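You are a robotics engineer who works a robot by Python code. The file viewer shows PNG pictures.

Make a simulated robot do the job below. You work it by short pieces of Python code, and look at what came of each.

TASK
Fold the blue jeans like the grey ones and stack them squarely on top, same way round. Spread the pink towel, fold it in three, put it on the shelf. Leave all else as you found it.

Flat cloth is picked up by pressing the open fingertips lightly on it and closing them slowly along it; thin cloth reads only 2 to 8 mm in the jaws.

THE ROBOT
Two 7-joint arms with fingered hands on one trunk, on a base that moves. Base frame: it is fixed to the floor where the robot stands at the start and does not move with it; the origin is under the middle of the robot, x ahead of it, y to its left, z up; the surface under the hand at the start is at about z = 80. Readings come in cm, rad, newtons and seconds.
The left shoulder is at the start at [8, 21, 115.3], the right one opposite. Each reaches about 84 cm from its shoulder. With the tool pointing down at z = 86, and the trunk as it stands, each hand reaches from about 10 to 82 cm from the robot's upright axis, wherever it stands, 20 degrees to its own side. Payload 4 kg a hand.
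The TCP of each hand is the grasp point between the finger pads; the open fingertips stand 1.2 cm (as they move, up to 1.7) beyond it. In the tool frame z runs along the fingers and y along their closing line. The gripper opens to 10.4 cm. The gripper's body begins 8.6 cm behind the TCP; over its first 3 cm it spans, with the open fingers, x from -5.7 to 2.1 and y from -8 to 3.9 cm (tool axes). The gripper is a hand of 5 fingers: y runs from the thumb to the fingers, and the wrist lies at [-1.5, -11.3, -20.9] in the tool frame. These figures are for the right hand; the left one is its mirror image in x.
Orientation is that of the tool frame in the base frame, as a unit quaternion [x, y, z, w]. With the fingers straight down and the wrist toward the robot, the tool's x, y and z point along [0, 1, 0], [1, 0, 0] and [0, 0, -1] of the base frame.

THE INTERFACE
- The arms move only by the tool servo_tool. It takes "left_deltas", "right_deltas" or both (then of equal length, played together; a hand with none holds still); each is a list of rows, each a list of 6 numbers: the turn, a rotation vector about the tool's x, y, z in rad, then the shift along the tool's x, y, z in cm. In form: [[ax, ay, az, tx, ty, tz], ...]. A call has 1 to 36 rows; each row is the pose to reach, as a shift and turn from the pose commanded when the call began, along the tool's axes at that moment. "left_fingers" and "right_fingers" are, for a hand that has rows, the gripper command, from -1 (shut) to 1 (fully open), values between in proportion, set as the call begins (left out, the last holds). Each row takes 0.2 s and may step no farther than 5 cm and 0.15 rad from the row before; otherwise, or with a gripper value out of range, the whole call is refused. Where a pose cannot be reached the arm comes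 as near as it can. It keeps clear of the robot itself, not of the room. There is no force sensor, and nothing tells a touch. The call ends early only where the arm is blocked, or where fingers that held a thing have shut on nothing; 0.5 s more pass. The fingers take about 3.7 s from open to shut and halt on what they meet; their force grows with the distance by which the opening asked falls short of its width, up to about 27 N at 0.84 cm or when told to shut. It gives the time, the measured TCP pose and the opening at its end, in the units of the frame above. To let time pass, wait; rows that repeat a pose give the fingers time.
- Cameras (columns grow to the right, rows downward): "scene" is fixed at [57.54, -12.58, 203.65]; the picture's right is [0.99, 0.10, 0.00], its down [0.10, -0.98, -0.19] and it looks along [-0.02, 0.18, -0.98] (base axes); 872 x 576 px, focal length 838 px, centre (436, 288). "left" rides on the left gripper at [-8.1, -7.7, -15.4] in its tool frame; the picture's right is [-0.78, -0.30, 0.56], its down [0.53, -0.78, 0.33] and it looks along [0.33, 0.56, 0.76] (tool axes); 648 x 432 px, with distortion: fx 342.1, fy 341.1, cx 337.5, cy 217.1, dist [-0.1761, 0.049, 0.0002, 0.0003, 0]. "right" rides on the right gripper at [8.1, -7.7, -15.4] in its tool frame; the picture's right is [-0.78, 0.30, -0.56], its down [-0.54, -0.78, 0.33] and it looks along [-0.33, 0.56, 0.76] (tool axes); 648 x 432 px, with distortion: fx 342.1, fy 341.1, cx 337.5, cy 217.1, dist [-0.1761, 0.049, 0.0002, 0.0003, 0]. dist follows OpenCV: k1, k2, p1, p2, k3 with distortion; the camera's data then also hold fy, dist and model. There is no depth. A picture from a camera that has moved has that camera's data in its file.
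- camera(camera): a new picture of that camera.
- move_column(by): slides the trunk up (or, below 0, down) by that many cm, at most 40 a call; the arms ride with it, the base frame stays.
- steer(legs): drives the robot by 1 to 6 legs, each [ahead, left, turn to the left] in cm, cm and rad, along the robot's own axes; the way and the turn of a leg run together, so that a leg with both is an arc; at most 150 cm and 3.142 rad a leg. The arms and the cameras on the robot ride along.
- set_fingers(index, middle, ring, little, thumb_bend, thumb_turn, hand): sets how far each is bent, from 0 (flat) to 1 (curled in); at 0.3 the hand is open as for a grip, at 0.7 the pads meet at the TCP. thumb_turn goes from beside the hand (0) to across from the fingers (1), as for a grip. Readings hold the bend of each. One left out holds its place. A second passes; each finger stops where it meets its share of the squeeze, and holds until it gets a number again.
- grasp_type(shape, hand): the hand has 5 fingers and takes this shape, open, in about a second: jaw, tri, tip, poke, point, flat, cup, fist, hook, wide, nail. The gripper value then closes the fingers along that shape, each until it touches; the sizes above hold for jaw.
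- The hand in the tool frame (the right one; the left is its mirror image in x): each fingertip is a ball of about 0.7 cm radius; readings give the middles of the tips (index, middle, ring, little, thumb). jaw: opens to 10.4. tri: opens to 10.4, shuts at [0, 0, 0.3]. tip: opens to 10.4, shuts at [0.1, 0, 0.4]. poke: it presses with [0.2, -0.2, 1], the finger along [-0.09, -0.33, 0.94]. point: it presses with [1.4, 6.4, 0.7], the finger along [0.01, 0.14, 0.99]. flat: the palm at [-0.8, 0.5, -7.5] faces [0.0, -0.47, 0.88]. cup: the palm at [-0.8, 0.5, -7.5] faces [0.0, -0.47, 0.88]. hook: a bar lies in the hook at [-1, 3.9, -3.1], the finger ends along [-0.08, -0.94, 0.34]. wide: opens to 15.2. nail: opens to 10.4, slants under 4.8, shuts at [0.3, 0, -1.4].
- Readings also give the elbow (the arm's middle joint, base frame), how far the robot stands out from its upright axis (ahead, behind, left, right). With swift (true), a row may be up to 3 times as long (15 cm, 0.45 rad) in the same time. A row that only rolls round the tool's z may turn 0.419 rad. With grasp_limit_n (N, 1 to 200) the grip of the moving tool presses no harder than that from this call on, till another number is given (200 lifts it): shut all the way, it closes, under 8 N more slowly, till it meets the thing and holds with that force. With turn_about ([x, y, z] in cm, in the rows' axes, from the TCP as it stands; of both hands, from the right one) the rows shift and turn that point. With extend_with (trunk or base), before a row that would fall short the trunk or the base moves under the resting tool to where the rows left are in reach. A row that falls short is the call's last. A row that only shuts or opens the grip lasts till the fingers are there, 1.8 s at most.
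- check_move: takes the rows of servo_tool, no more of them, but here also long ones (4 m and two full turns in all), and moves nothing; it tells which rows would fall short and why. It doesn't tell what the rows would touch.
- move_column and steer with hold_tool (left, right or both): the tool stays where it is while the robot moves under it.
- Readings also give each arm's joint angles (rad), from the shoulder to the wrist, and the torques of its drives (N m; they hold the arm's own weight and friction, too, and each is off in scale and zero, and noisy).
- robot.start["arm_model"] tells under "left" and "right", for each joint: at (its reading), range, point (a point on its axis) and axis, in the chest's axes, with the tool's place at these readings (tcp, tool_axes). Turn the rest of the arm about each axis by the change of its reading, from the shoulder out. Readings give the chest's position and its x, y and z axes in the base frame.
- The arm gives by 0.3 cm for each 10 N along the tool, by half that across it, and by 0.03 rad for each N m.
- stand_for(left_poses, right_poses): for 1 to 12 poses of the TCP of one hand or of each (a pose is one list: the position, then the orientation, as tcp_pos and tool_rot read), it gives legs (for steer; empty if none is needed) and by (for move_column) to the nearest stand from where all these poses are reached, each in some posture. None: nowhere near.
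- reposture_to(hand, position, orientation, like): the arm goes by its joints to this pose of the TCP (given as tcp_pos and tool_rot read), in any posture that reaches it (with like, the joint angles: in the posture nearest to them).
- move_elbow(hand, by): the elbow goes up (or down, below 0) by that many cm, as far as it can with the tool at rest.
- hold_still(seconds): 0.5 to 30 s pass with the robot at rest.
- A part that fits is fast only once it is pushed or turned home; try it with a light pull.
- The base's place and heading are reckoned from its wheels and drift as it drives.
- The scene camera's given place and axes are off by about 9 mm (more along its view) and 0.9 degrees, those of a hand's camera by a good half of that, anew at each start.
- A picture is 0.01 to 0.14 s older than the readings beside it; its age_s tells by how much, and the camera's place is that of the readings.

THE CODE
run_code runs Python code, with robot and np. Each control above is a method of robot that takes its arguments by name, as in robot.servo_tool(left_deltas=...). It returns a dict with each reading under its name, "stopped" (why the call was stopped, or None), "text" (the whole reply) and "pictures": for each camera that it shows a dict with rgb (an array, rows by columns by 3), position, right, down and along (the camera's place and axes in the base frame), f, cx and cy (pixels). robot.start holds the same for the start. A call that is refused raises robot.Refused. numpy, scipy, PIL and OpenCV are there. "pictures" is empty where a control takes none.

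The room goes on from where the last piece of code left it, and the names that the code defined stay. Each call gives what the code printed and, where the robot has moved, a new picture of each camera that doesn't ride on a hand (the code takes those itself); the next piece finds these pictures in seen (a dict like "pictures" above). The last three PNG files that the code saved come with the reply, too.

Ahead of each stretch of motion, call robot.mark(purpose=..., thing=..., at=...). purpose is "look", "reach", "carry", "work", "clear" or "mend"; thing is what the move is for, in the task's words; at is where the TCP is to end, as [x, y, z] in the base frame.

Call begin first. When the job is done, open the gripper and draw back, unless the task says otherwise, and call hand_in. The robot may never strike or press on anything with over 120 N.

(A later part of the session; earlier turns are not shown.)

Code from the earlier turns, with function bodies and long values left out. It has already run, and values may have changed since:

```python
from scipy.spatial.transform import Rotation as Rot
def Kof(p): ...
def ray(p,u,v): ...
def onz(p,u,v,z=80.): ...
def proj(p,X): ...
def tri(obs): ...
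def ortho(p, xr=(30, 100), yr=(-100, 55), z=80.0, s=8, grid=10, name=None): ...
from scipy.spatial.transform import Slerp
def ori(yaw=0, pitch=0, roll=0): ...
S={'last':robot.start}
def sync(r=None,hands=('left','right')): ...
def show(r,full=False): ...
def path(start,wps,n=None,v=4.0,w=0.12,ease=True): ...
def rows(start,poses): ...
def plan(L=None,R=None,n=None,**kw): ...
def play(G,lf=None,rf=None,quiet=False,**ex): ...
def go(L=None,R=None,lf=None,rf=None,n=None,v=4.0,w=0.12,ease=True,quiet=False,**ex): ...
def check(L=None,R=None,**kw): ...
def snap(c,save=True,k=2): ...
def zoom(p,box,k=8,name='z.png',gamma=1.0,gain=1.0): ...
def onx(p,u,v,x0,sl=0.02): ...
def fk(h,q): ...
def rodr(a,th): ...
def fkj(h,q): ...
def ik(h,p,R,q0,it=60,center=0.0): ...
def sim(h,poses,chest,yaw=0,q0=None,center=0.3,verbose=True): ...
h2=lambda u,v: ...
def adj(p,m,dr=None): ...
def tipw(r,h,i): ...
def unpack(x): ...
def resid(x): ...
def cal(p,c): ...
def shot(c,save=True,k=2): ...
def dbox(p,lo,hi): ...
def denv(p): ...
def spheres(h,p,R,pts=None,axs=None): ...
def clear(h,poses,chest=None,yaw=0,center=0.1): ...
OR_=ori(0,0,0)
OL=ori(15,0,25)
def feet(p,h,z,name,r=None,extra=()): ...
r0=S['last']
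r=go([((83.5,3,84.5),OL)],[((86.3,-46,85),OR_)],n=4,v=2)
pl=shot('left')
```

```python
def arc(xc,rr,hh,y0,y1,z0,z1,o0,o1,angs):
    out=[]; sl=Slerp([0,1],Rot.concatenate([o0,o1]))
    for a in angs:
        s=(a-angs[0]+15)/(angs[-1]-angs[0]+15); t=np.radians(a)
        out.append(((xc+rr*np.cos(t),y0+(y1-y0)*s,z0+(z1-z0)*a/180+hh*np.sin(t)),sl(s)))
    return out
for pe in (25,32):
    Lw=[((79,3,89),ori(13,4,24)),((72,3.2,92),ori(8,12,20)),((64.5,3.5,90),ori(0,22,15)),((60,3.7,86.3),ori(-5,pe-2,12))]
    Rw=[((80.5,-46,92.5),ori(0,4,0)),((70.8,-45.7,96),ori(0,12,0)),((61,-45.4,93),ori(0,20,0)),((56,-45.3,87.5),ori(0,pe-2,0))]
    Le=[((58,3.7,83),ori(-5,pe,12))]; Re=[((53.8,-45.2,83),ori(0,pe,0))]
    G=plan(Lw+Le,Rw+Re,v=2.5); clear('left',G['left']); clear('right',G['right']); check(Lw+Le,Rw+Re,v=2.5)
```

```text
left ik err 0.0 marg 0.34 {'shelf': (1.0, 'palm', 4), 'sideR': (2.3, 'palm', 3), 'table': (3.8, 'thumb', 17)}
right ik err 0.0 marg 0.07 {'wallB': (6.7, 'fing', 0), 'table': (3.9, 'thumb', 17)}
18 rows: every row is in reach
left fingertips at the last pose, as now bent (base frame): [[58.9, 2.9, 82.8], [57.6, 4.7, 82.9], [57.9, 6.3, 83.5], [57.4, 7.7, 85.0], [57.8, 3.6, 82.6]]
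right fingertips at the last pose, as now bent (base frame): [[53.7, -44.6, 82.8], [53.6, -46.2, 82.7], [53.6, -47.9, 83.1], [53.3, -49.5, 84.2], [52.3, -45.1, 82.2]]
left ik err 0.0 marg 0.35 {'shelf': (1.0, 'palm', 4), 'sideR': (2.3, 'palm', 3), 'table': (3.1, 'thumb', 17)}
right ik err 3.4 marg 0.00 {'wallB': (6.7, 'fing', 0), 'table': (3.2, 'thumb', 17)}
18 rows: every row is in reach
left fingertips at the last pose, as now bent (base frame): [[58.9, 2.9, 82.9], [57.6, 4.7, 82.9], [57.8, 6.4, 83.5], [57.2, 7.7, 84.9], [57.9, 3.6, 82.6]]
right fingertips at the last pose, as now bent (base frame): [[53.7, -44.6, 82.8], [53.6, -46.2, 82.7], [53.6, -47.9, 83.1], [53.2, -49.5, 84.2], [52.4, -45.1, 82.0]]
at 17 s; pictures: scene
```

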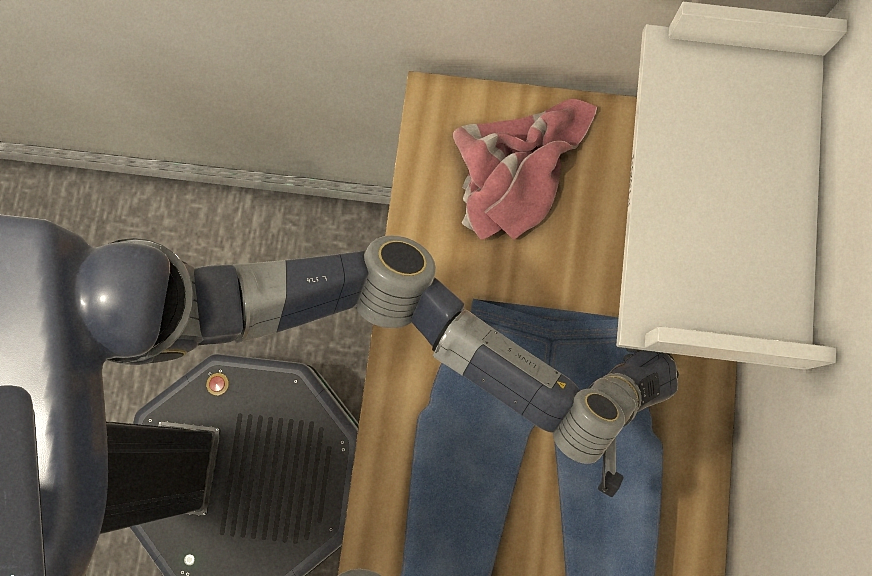

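```python
Lw=[((78.5,3,87.8),ori(13,8,25)),((71.5,3.2,91),ori(8,17,22)),((64.5,3.5,89.8),ori(0,24,15)),((60.3,3.7,86.3),ori(-5,28,12))]
Rw=[((80.5,-46,92),ori(0,4,0)),((70.8,-45.7,95.5),ori(0,12,0)),((61,-45.4,92.5),ori(0,20,0)),((56.3,-45.3,87.3),ori(0,26,0))]
G=plan(Lw,Rw,v=2.5); clear('left',G['left'])
r=play(G); 
pl=shot('left'); pr=shot('right')
```

```text
left ik err 0.0 marg 0.35 {'shelf': (2.7, 'palm', 3), 'sideR': (3.6, 'palm', 2), 'table': (6.4, 'elbow', 7)}
t 21.1 stopped None base [15.42, -21.16, -0.005] chest [15.62, -20.94, 115.39] out [47.0, 27.0, 51.0, 30.0]
  left [60.11, 3.72, 86.4] w 0.0 elbow [17.4, 21.9, 95.9] q [1.782, 0.824, -2.203, 2.224, -0.316, -0.89, 0.895]
  right [56.19, -45.23, 87.44] w 0.0 elbow [25.5, -19.6, 95.6] q [-1.415, 0.81, 2.276, 2.33, 0.429, -1.262, -1.243]
  err left [-0.19  0.02  0.1 ] 0.004
  err right [-0.11  0.07  0.14] 0.003
at 21 s; pictures: scene, left.png, right.png
```

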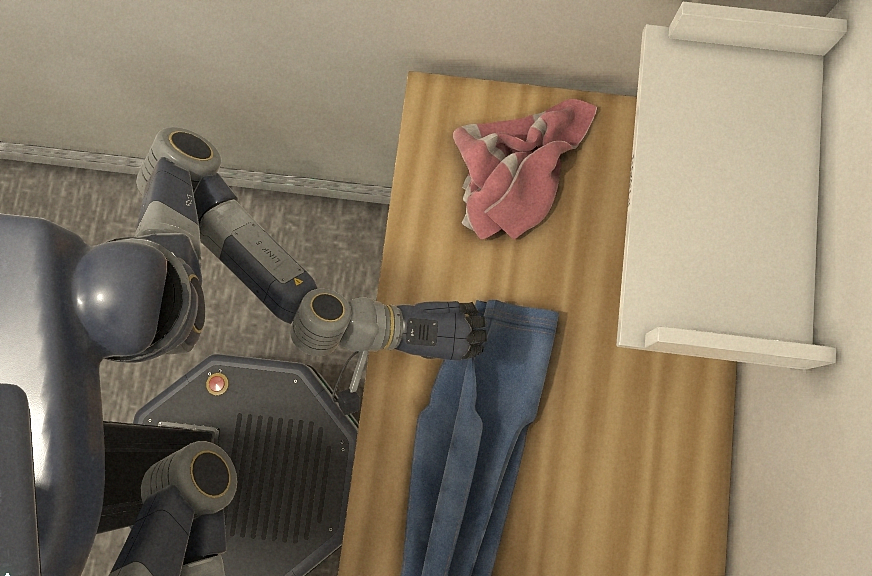

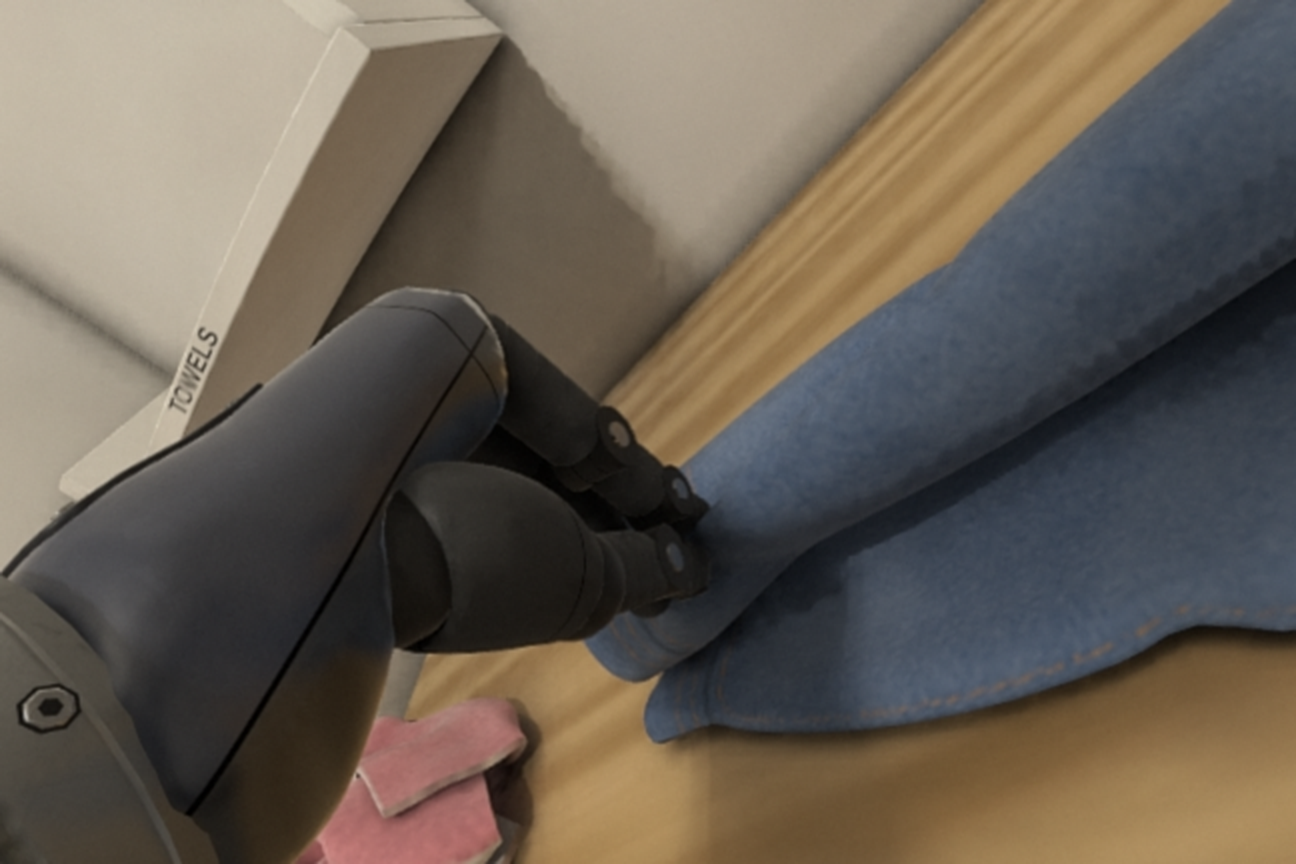

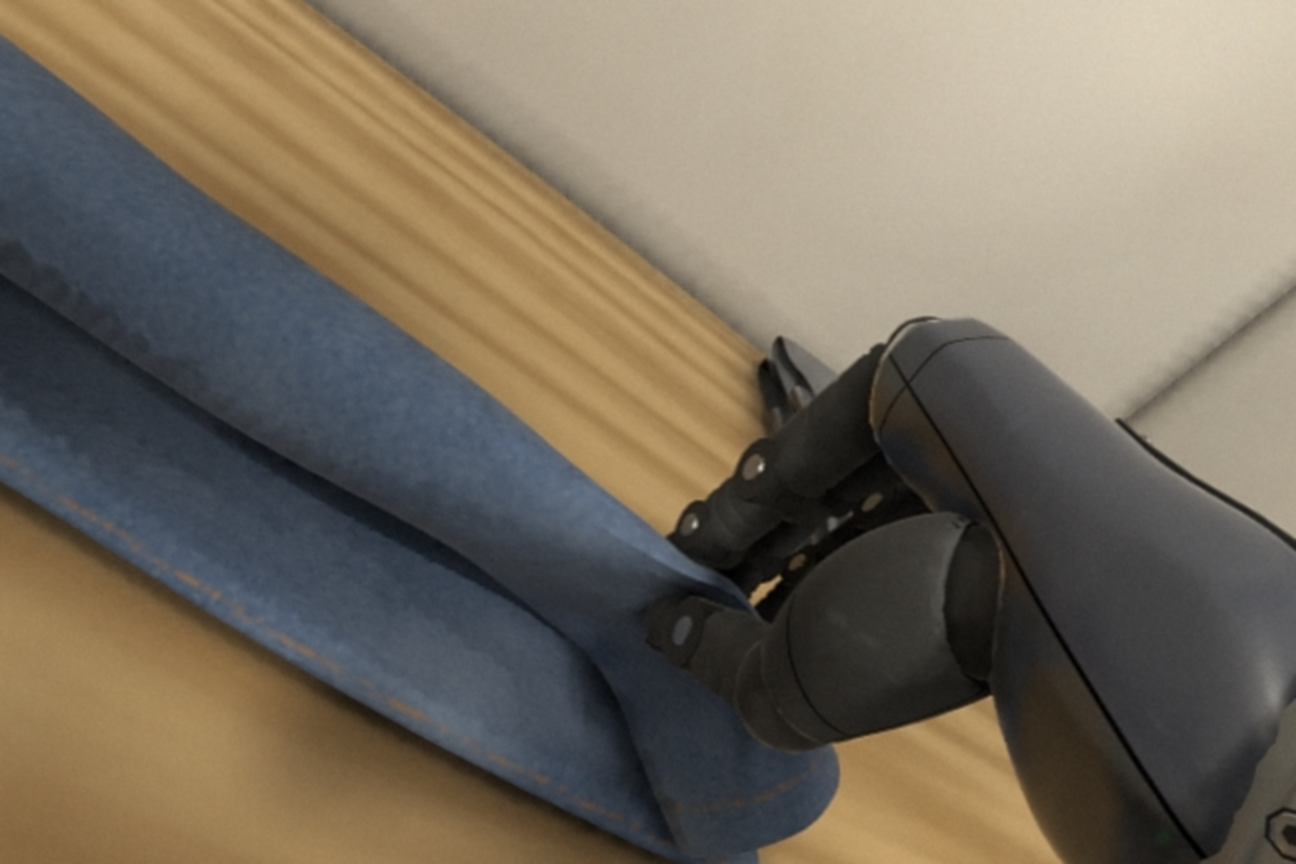

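```python
sc=shot('scene',save=False)
zoom(sc,(380,280,600,576),4,gamma=0.7,gain=1.3)
ortho(sc,(40,85),(-35,20),z=82,s=18,grid=5,name='o1.png')
print(S['last']['left_fingertips'],S['last']['right_fingertips'])
```

```text
[[-0.71, 0.84, 0.61], [1.02, -0.52, 0.07], [2.71, -0.05, 0.1], [4.32, 0.03, -1.12], [-0.06, -0.18, 0.39]] [[0.69, 0.13, 0.32], [-0.99, -0.08, 0.35], [-2.67, 0.04, -0.1], [-4.34, 0.14, -1.2], [0.24, -1.36, 0.15]]
at 21 s; pictures: z.png, o1.png
```

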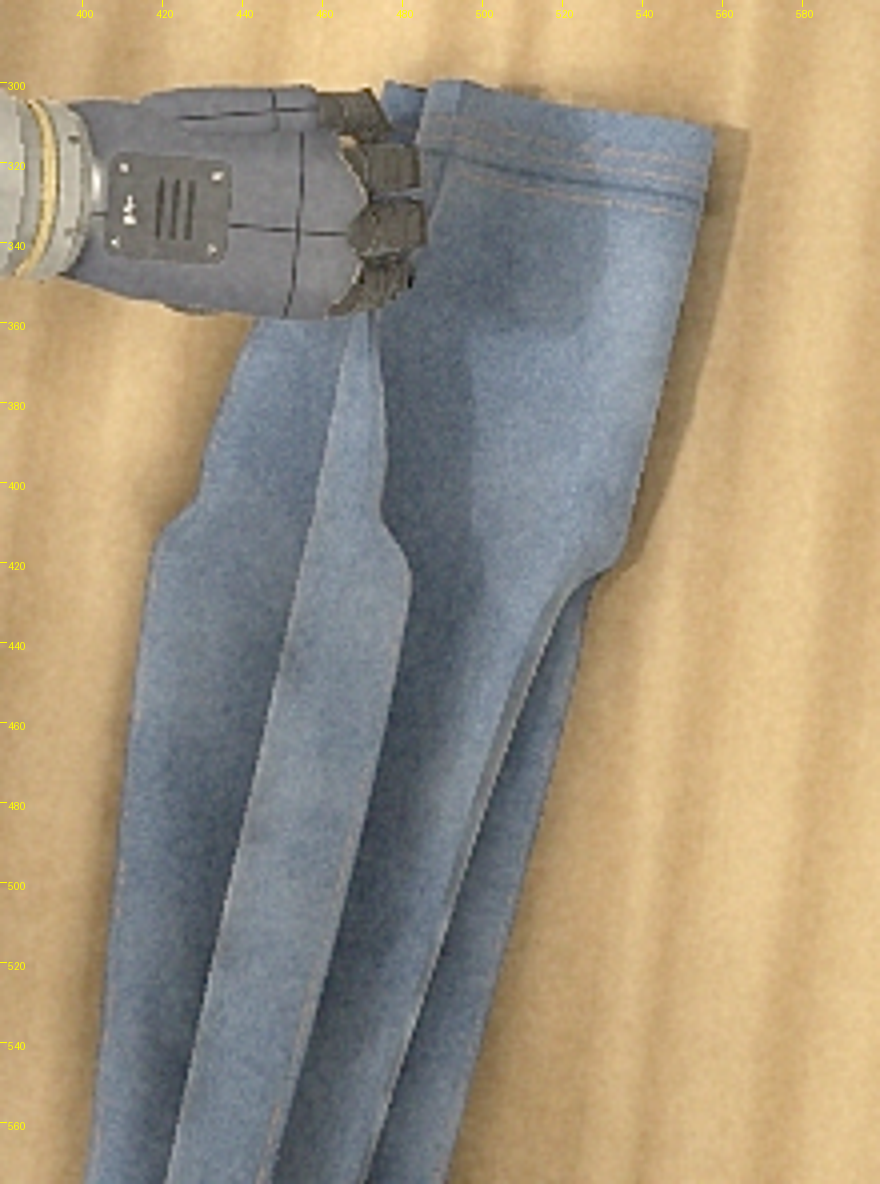

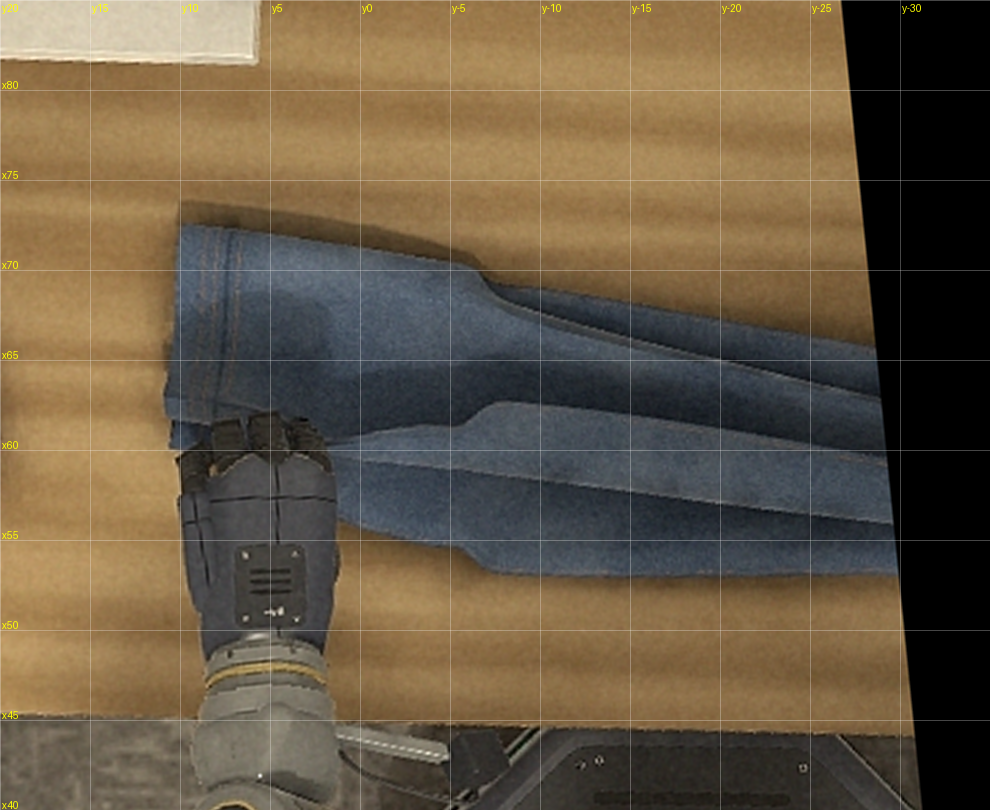

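```python
for uv in ((680,850),(600,660),(835,780),(755,858),(0,485),(400,700),(0,275),(300,460)): print(uv,[onz(pr,*h2(*uv),z).round(1) for z in (81,83,85)])
print(pr['position'])
zoom(pr,(230,250,460,432),5,gamma=0.6,gain=1.4)
```

```text
(680, 850) [array([ 52. , -50.6,  81. ]), array([ 50.8, -49. ,  83. ]), array([ 49.7, -47.4,  85. ])]
(600, 660) [array([ 57.5, -46.9,  81. ]), array([ 55.7, -45.7,  83. ]), array([ 53.9, -44.5,  85. ])]
(835, 780) [array([ 57.2, -58.8,  81. ]), array([ 55.5, -56.2,  83. ]), array([ 53.7, -53.6,  85. ])]
(755, 858) [array([ 52.6, -53.9,  81. ]), array([ 51.4, -51.9,  83. ]), array([ 50.2, -49.9,  85. ])]
(0, 485) [array([ 52.9, -29.9,  81. ]), array([ 51.7, -30.7,  83. ]), array([ 50.5, -31.6,  85. ])]
(400, 700) [array([ 52.9, -40.9,  81. ]), array([ 51.7, -40.4,  83. ]), array([ 50.4, -40. ,  85. ])]
(0, 275) [array([ 58.6, -25. ,  81. ]), array([ 56.7, -26.4,  83. ]), array([ 54.8, -27.8,  85. ])]
(300, 460) [array([ 58.6, -35.1,  81. ]), array([ 56.7, -35.3,  83. ]), array([ 54.8, -35.5,  85. ])]
[ 42.63070542 -37.00054849  97.84800812]
at 21 s; pictures: z.png
```

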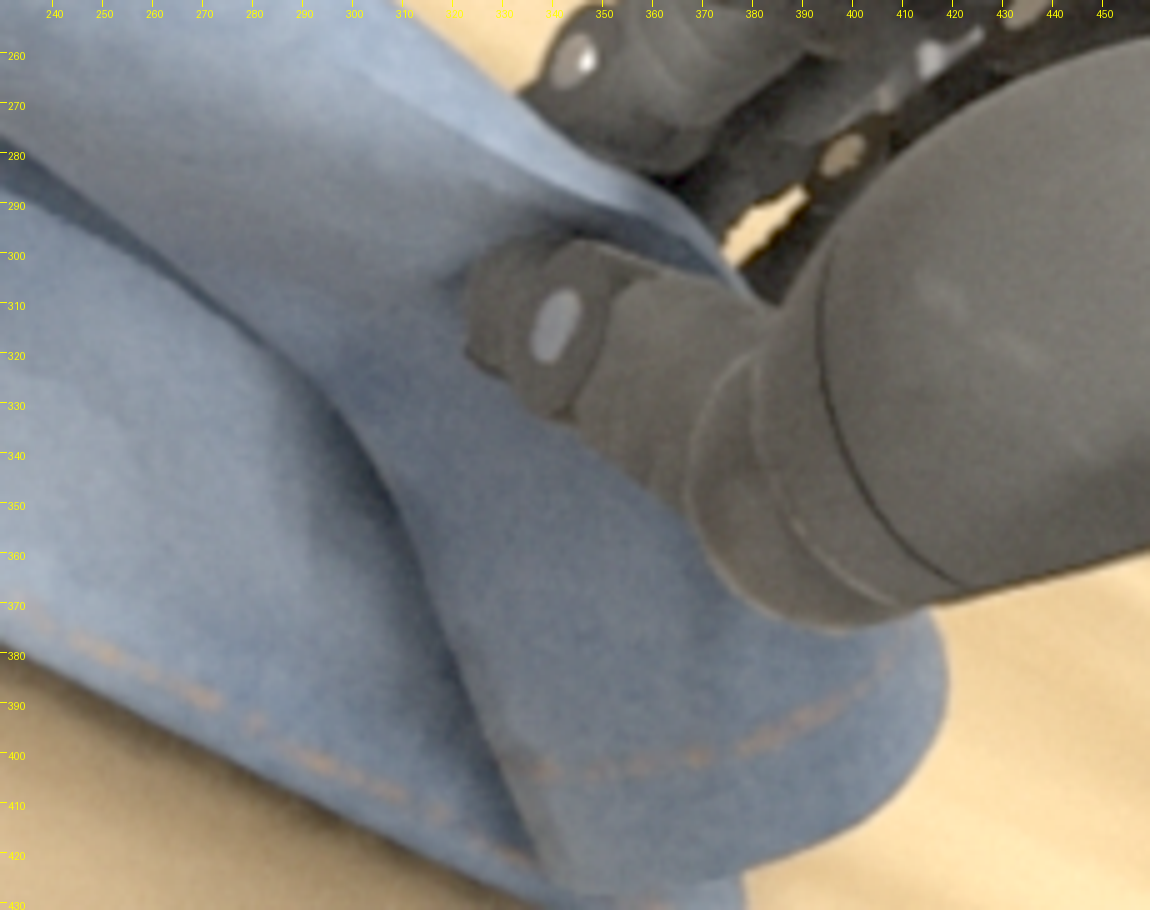

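```python
robot.mark(purpose='mend',thing='blue jeans',at=[53.8,-45.2,83])
Rw=[((59,-44.6,93),ori(0,34,0)),((68,-43.8,92.5),ori(0,48,0))]
G=plan(None,Rw,v=2.5); clear('right',G['right']); c=check(None,Rw,v=2.5)
if 'every row' in c['text']:
    r=play(G); pr=shot('right'); pl=shot('left')
```

```text
right ik err 0.0 marg 0.18 {}
7 rows: every row is in reach
right fingertips at the last pose, as now bent (base frame): [[68.1, -43.1, 92.4], [68.0, -44.8, 92.3], [67.8, -46.5, 92.6], [67.1, -48.1, 93.5], [67.1, -43.6, 91.4]]
t 23.1 stopped None base [15.42, -21.16, -0.005] chest [15.65, -20.95, 115.39] out [54.0, 27.0, 51.0, 30.0]
  left [60.1, 3.72, 86.43] w 0.0 elbow [17.4, 21.9, 95.9] q [1.782, 0.824, -2.203, 2.225, -0.314, -0.892, 0.895]
  right [67.82, -43.75, 92.59] w 0.0 elbow [26.9, -21.5, 93.8] q [-1.318, 0.74, 2.004, 2.059, 0.716, -0.916, -1.372]
  err right [-0.18  0.05  0.09] 0.008
at 24 s; pictures: scene, right.png, left.png
```

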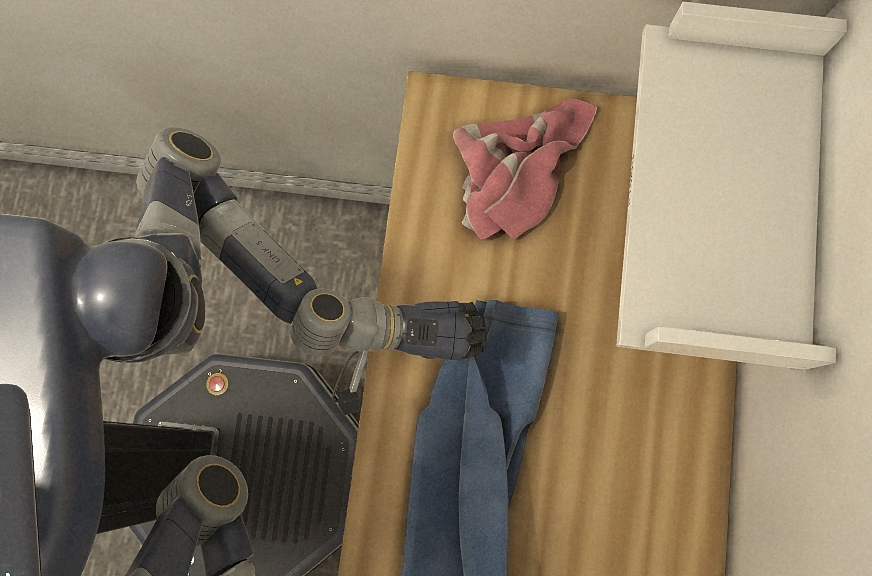

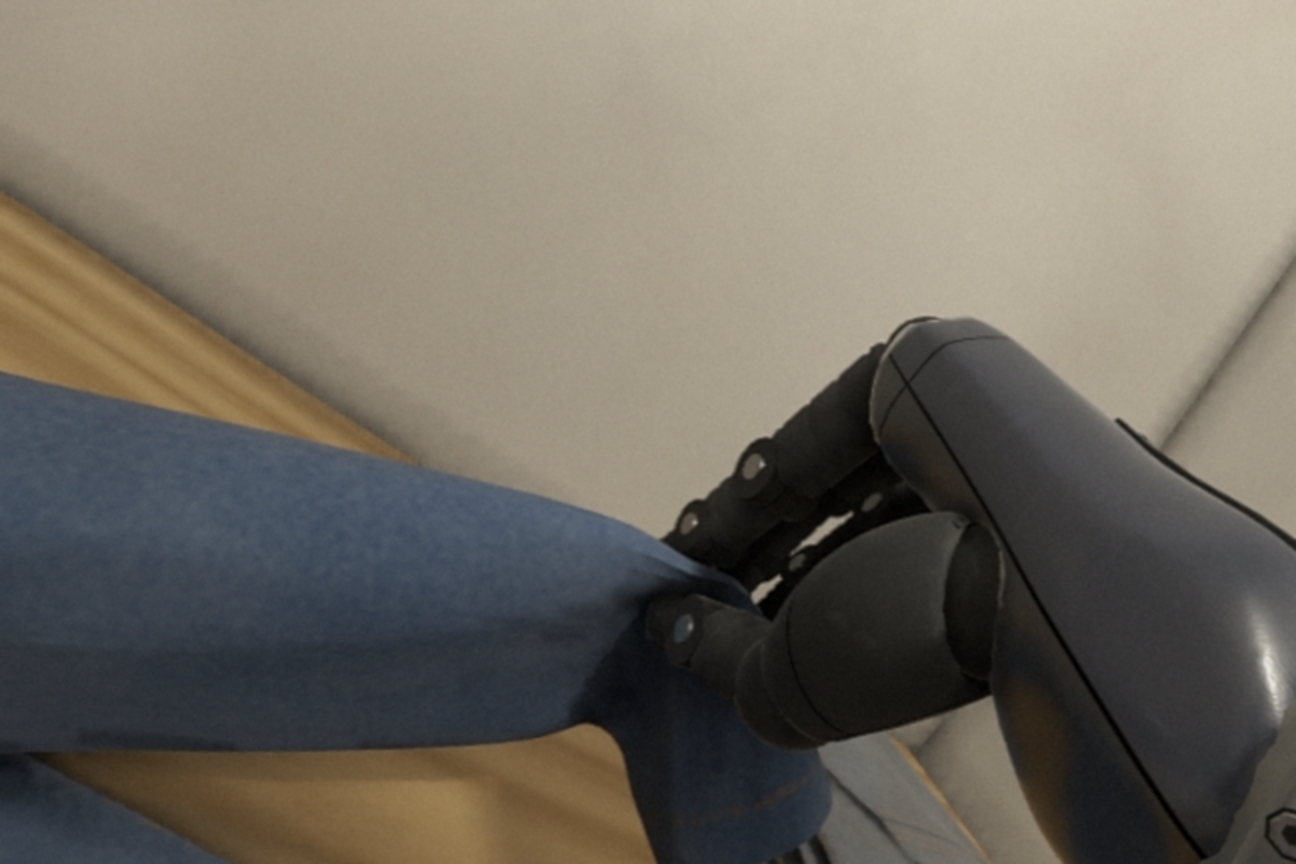

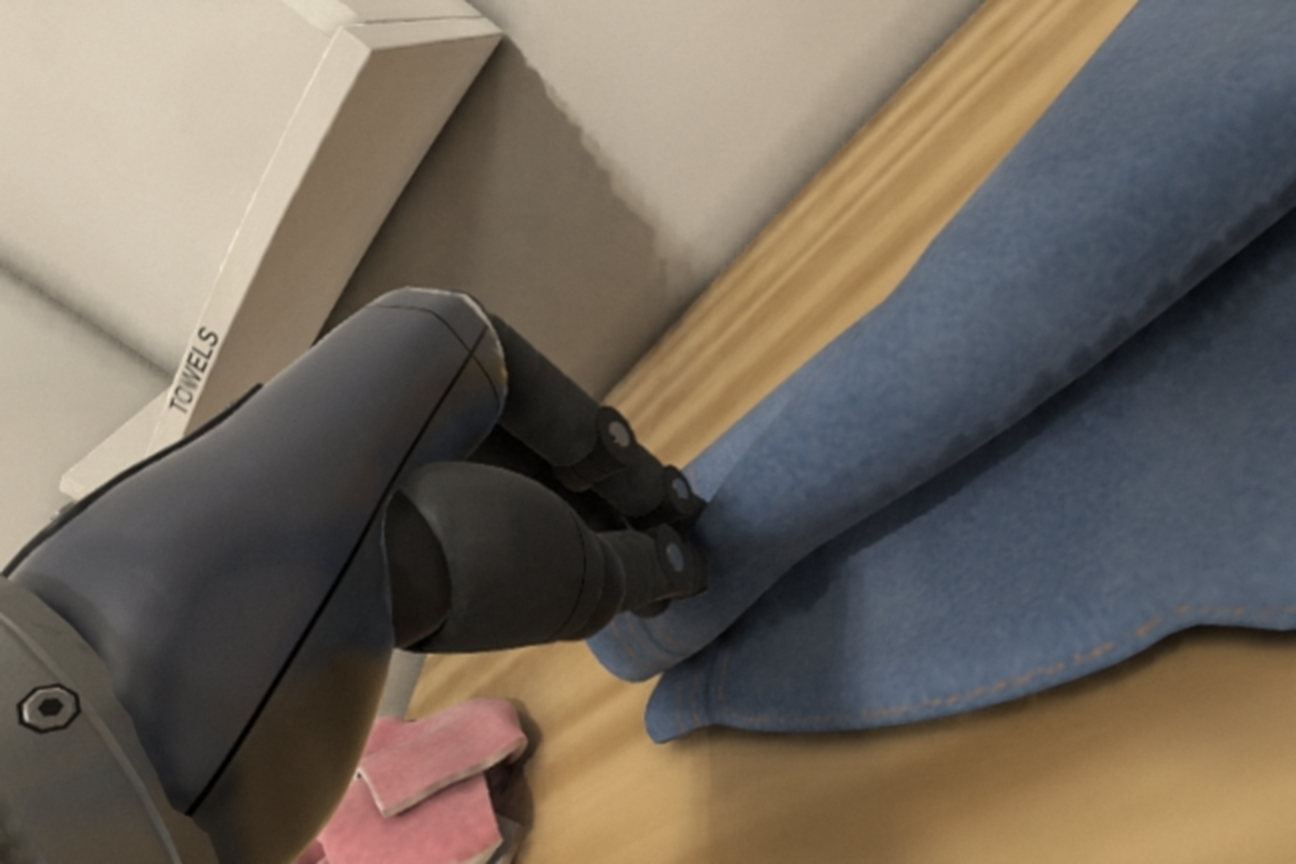

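```python
Rw=[((65,-44.2,88.5),ori(0,45,0)),((60,-44.8,85.8),ori(0,39,0)),((56.5,-45,84.6),ori(0,34,0))]
Lw=[((59.2,3.7,84.8),ori(-5,34,10))]
G=plan(Lw,Rw,v=2); clear('right',G['right']); clear('left',G['left']); c=check(Lw,Rw,v=2)
if 'every row' in c['text']:
    r=play(G); pr=shot('right'); pl=shot('left')
```

```text
right ik err 0.0 marg 0.08 {'table': (4.5, 'thumb', 7)}
left ik err 0.0 marg 0.13 {'table': (4.7, 'thumb', 7)}
8 rows: every row is in reach
left fingertips at the last pose, as now bent (base frame): [[60.1, 3.0, 84.7], [58.7, 4.8, 84.7], [59.1, 6.4, 85.2], [58.4, 7.8, 86.5], [59.0, 3.7, 84.4]]
right fingertips at the last pose, as now bent (base frame): [[56.7, -44.3, 84.4], [56.5, -46.0, 84.3], [56.4, -47.7, 84.7], [55.8, -49.3, 85.8], [55.3, -44.8, 83.7]]
t 25.8 stopped None base [15.42, -21.16, -0.005] chest [15.59, -20.94, 115.35] out [45.0, 27.0, 53.0, 30.0]
  left [58.99, 3.73, 84.89] w 0.0 elbow [16.6, 24.5, 99.6] q [1.801, 0.969, -2.396, 2.178, -0.682, -0.787, 1.346]
  right [56.34, -44.95, 84.74] w 0.0 elbow [24.0, -18.6, 96.6] q [-1.497, 0.845, 2.519, 2.215, 0.791, -1.155, -1.52]
  err left [-0.21  0.03  0.09] 0.008
  err right [-0.16  0.05  0.14] 0.004
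at 26 s; pictures: scene, right.png, left.png
```

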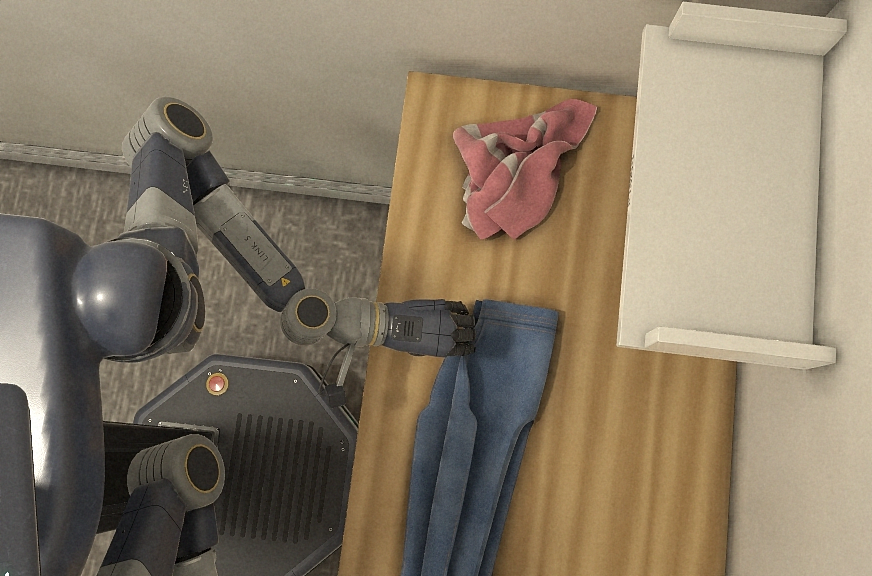

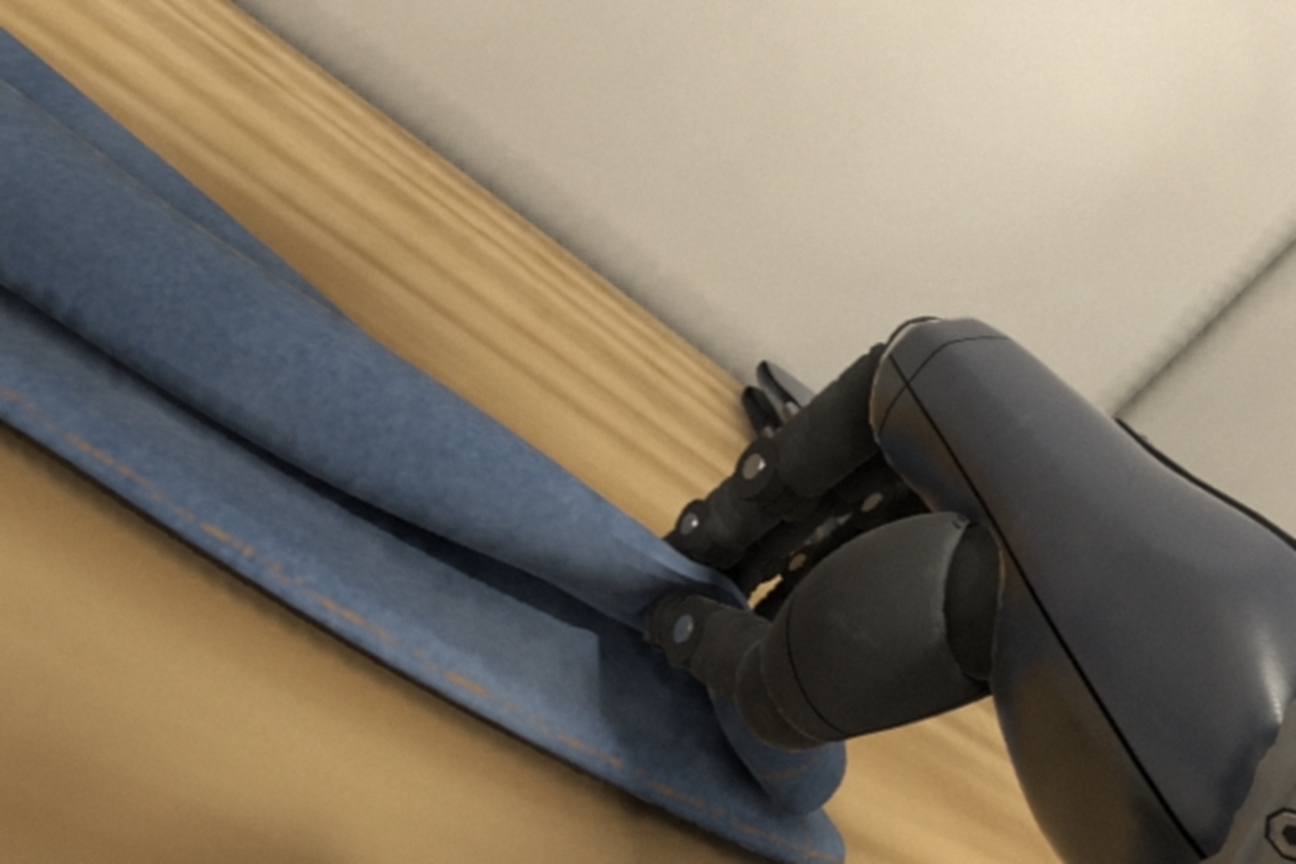

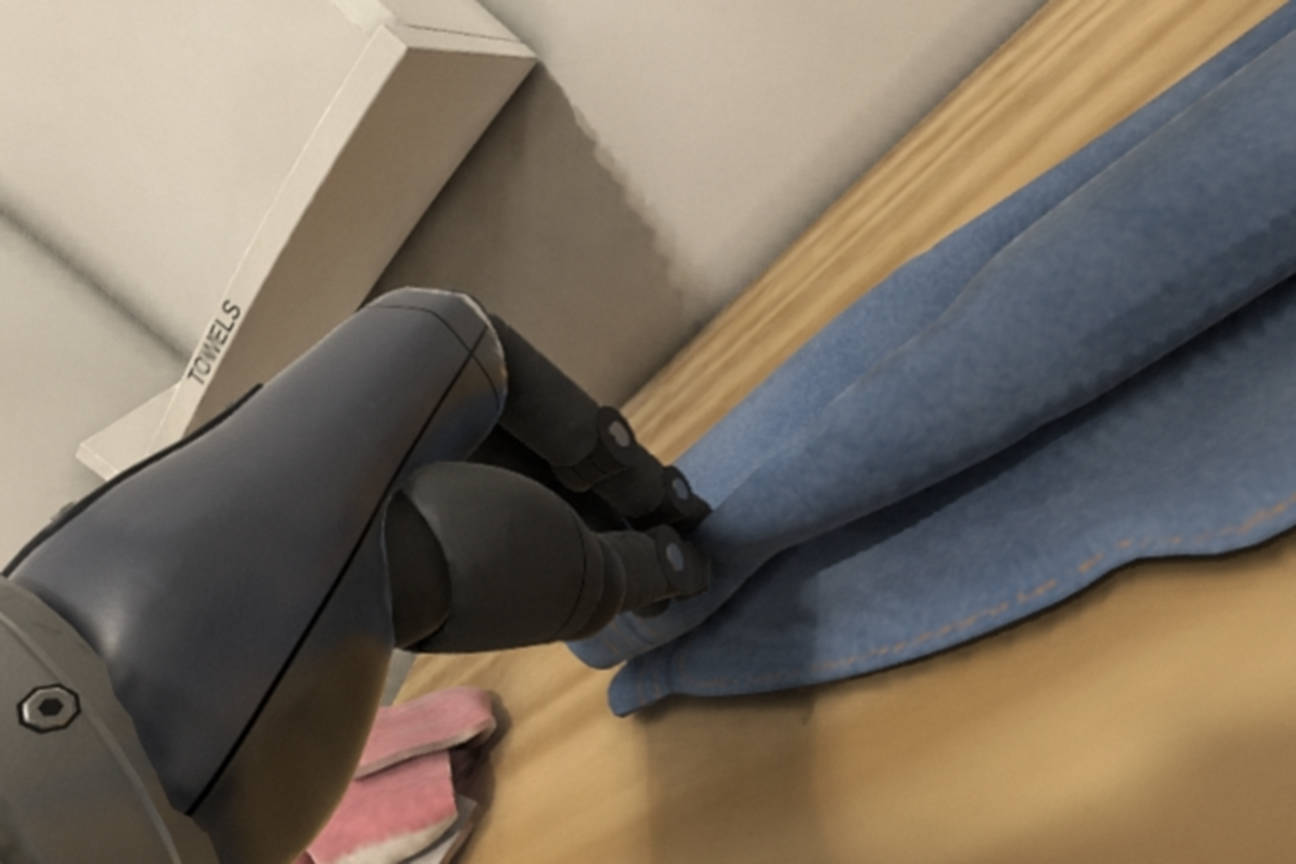

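```python
sc=shot('scene',save=False); ortho(sc,(40,85),(-35,20),z=82,s=18,grid=5,name='o1.png')
ortho(pr,(42,75),(-62,-15),z=81.5,s=20,grid=5,name='o2.png')
Lw=[((58.2,3.7,83.0),ori(-5,34,10))]; Rw=[((55.3,-45,83.2),ori(0,31,0))]
check(Lw,Rw)
```

```text
1 rows: every row is in reach
left fingertips at the last pose, as now bent (base frame): [[59.0, 3.0, 82.9], [57.7, 4.8, 82.9], [58.1, 6.4, 83.4], [57.4, 7.8, 84.7], [58.0, 3.7, 82.6]]
right fingertips at the last pose, as now bent (base frame): [[55.4, -44.3, 83.0], [55.3, -46.0, 82.9], [55.2, -47.7, 83.3], [54.7, -49.3, 84.4], [54.1, -44.8, 82.4]]
at 26 s; pictures: scene, o1.png, o2.png
```

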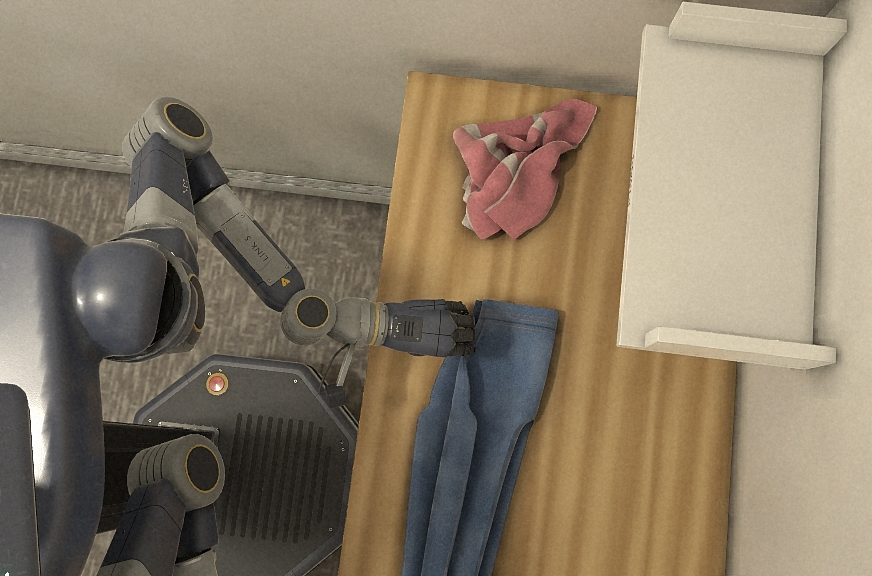

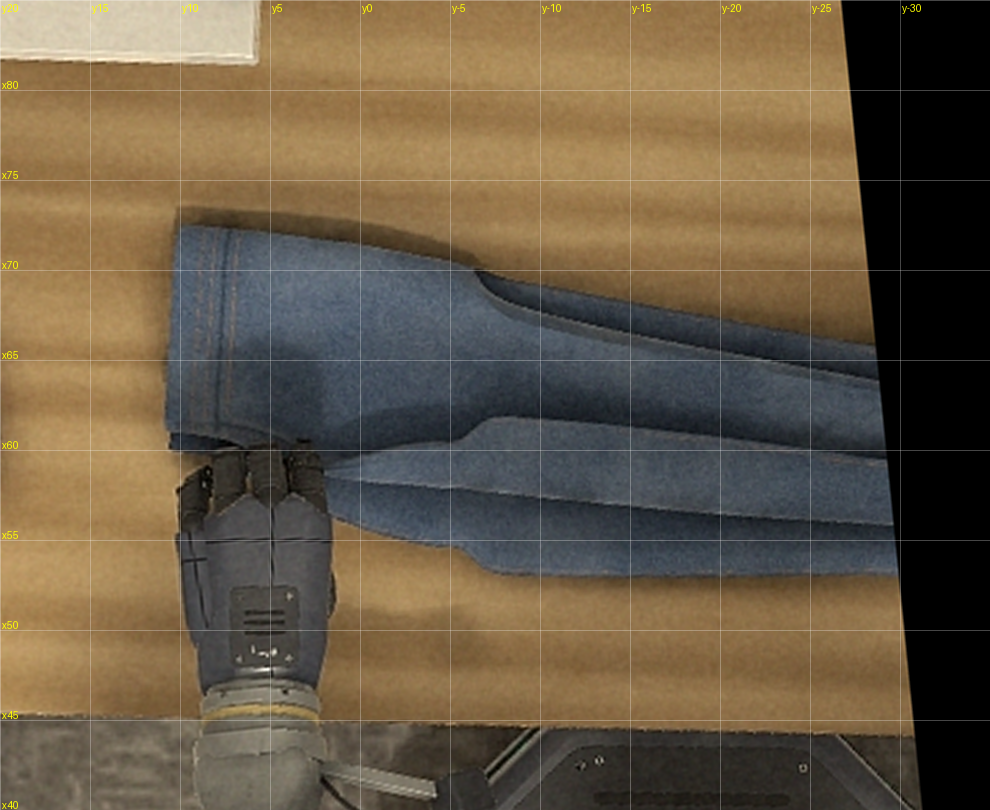

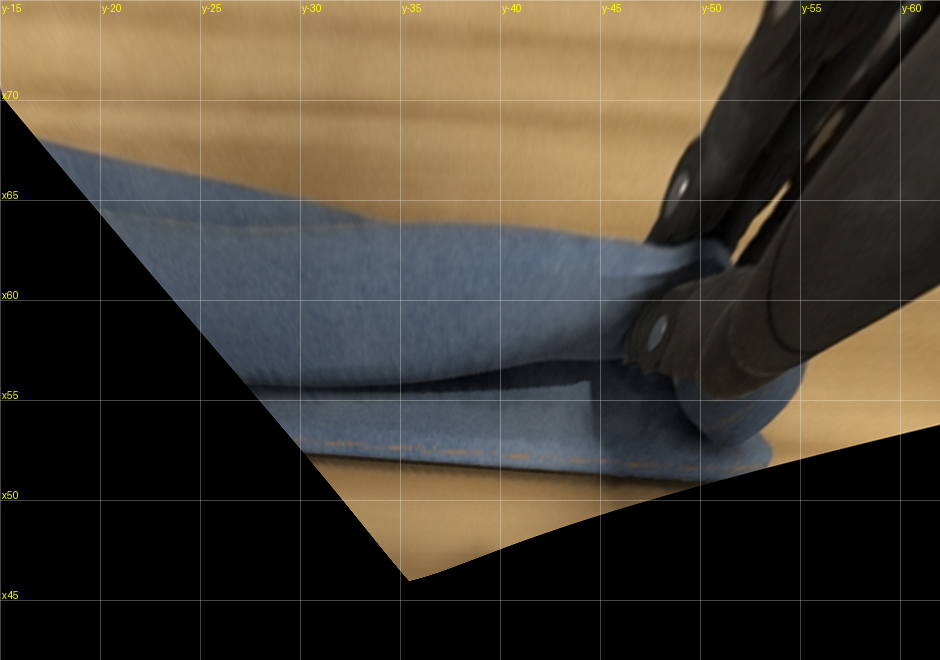

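```python
robot.mark(purpose='work',thing='blue jeans',at=[58.6,3.7,83.5])
r=go([((58.6,3.7,83.5),ori(-5,34,10))],[((55.9,-45,83.7),ori(0,32,0))],n=2,quiet=True)
robot.mark(purpose='clear',thing='blue jeans',at=[54,8,93])
r=go([((58.6,3.7,83.7),ori(-5,33,10))],[((55.9,-45,83.9),ori(0,30,0))],n=1,lf=-0.3,rf=-0.3,quiet=True)
r=go([((58.6,3.7,83.7),ori(-5,33,10))],[((55.9,-45,83.9),ori(0,30,0))],n=3,quiet=True) if S['last']['right_gripper_width']<2 else r
print(r['left_gripper_width'],r['right_gripper_width'])
Lw=[((55.5,4,85.5),ori(-5,27,8)),((54,8,94),ori(-15,12,0))]
Rw=[((52.8,-45,86),ori(0,21,0)),((52,-50,95),ori(10,8,0))]
c=check(Lw,Rw,v=3)
if 'every row' in c['text']:
    r=go(Lw,Rw,v=3); pr=shot('right'); pl=shot('left')
```

```text
3.55 3.55
5 rows: left hand would fall short: row 4, 5 (row 4: the arm would meet the robot's body; short by 1.0 cm and 0.035 rad; another posture of the arm reaches the last pose; with extend_with the robot looks for a place from which the rows are in reach)
left fingertips at the last pose, as now bent (base frame): [[56.1, 6.8, 94.2], [56.6, 8.4, 94.2], [57.0, 10.0, 94.6], [57.3, 11.5, 95.8], [51.4, 8.7, 93.2]]
right fingertips at the last pose, as now bent (base frame): [[54.3, -49.0, 95.0], [54.6, -50.6, 95.0], [54.8, -52.3, 95.4], [55.1, -53.7, 96.6], [49.3, -50.5, 94.4]]
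at 29 s; pictures: scene
```

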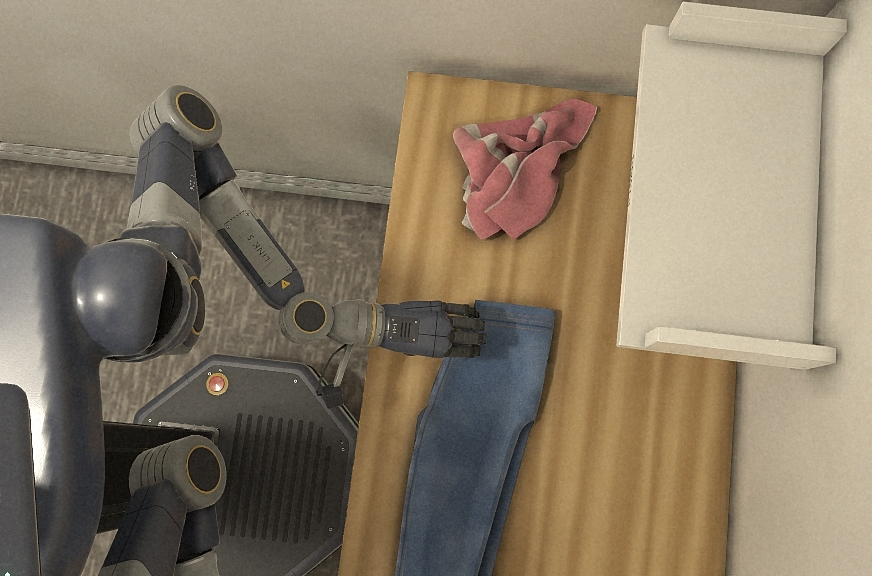

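```python
pr=shot('right'); pl=shot('left'); show(S['last'],True)
sc=shot('scene',save=False); ortho(sc,(40,85),(-35,20),z=81.7,s=18,grid=5,name='o1.png')
```

```text
t 29.2 stopped None base [15.42, -21.16, -0.005] chest [15.59, -20.93, 115.31] out [47.0, 27.0, 54.0, 30.0]
  left [58.41, 3.75, 83.77] w 3.55 elbow [18.0, 25.7, 101.0] q [1.74, 1.023, -2.438, 2.162, -0.738, -0.841, 1.457]
    tips [[-0.61, 2.54, 0.4], [1.08, 2.54, 0.4], [2.77, 2.56, -0.02], [4.38, 2.73, -1.24], [0.06, -2.72, 0.29]] bend [0.56, 0.56, 0.56, 0.56, 0.56, 1.0] tau [0.98, 5.34, 2.87, 6.02, -0.88, -0.31, 0.03]
  right [55.74, -45.06, 83.94] w 3.55 elbow [24.2, -18.7, 96.5] q [-1.489, 0.84, 2.499, 2.227, 0.705, -1.169, -1.471]
    tips [[0.57, 2.58, 0.33], [-1.13, 2.6, 0.33], [-2.75, 2.48, 0.02], [-4.14, 2.86, -1.21], [0.03, -2.54, 0.26]] bend [0.56, 0.56, 0.57, 0.56, 0.57, 1.0] tau [0.47, 4.49, -2.02, 5.94, 1.12, 0.07, 0.09]
at 29 s; pictures: right.png, left.png, o1.png
```

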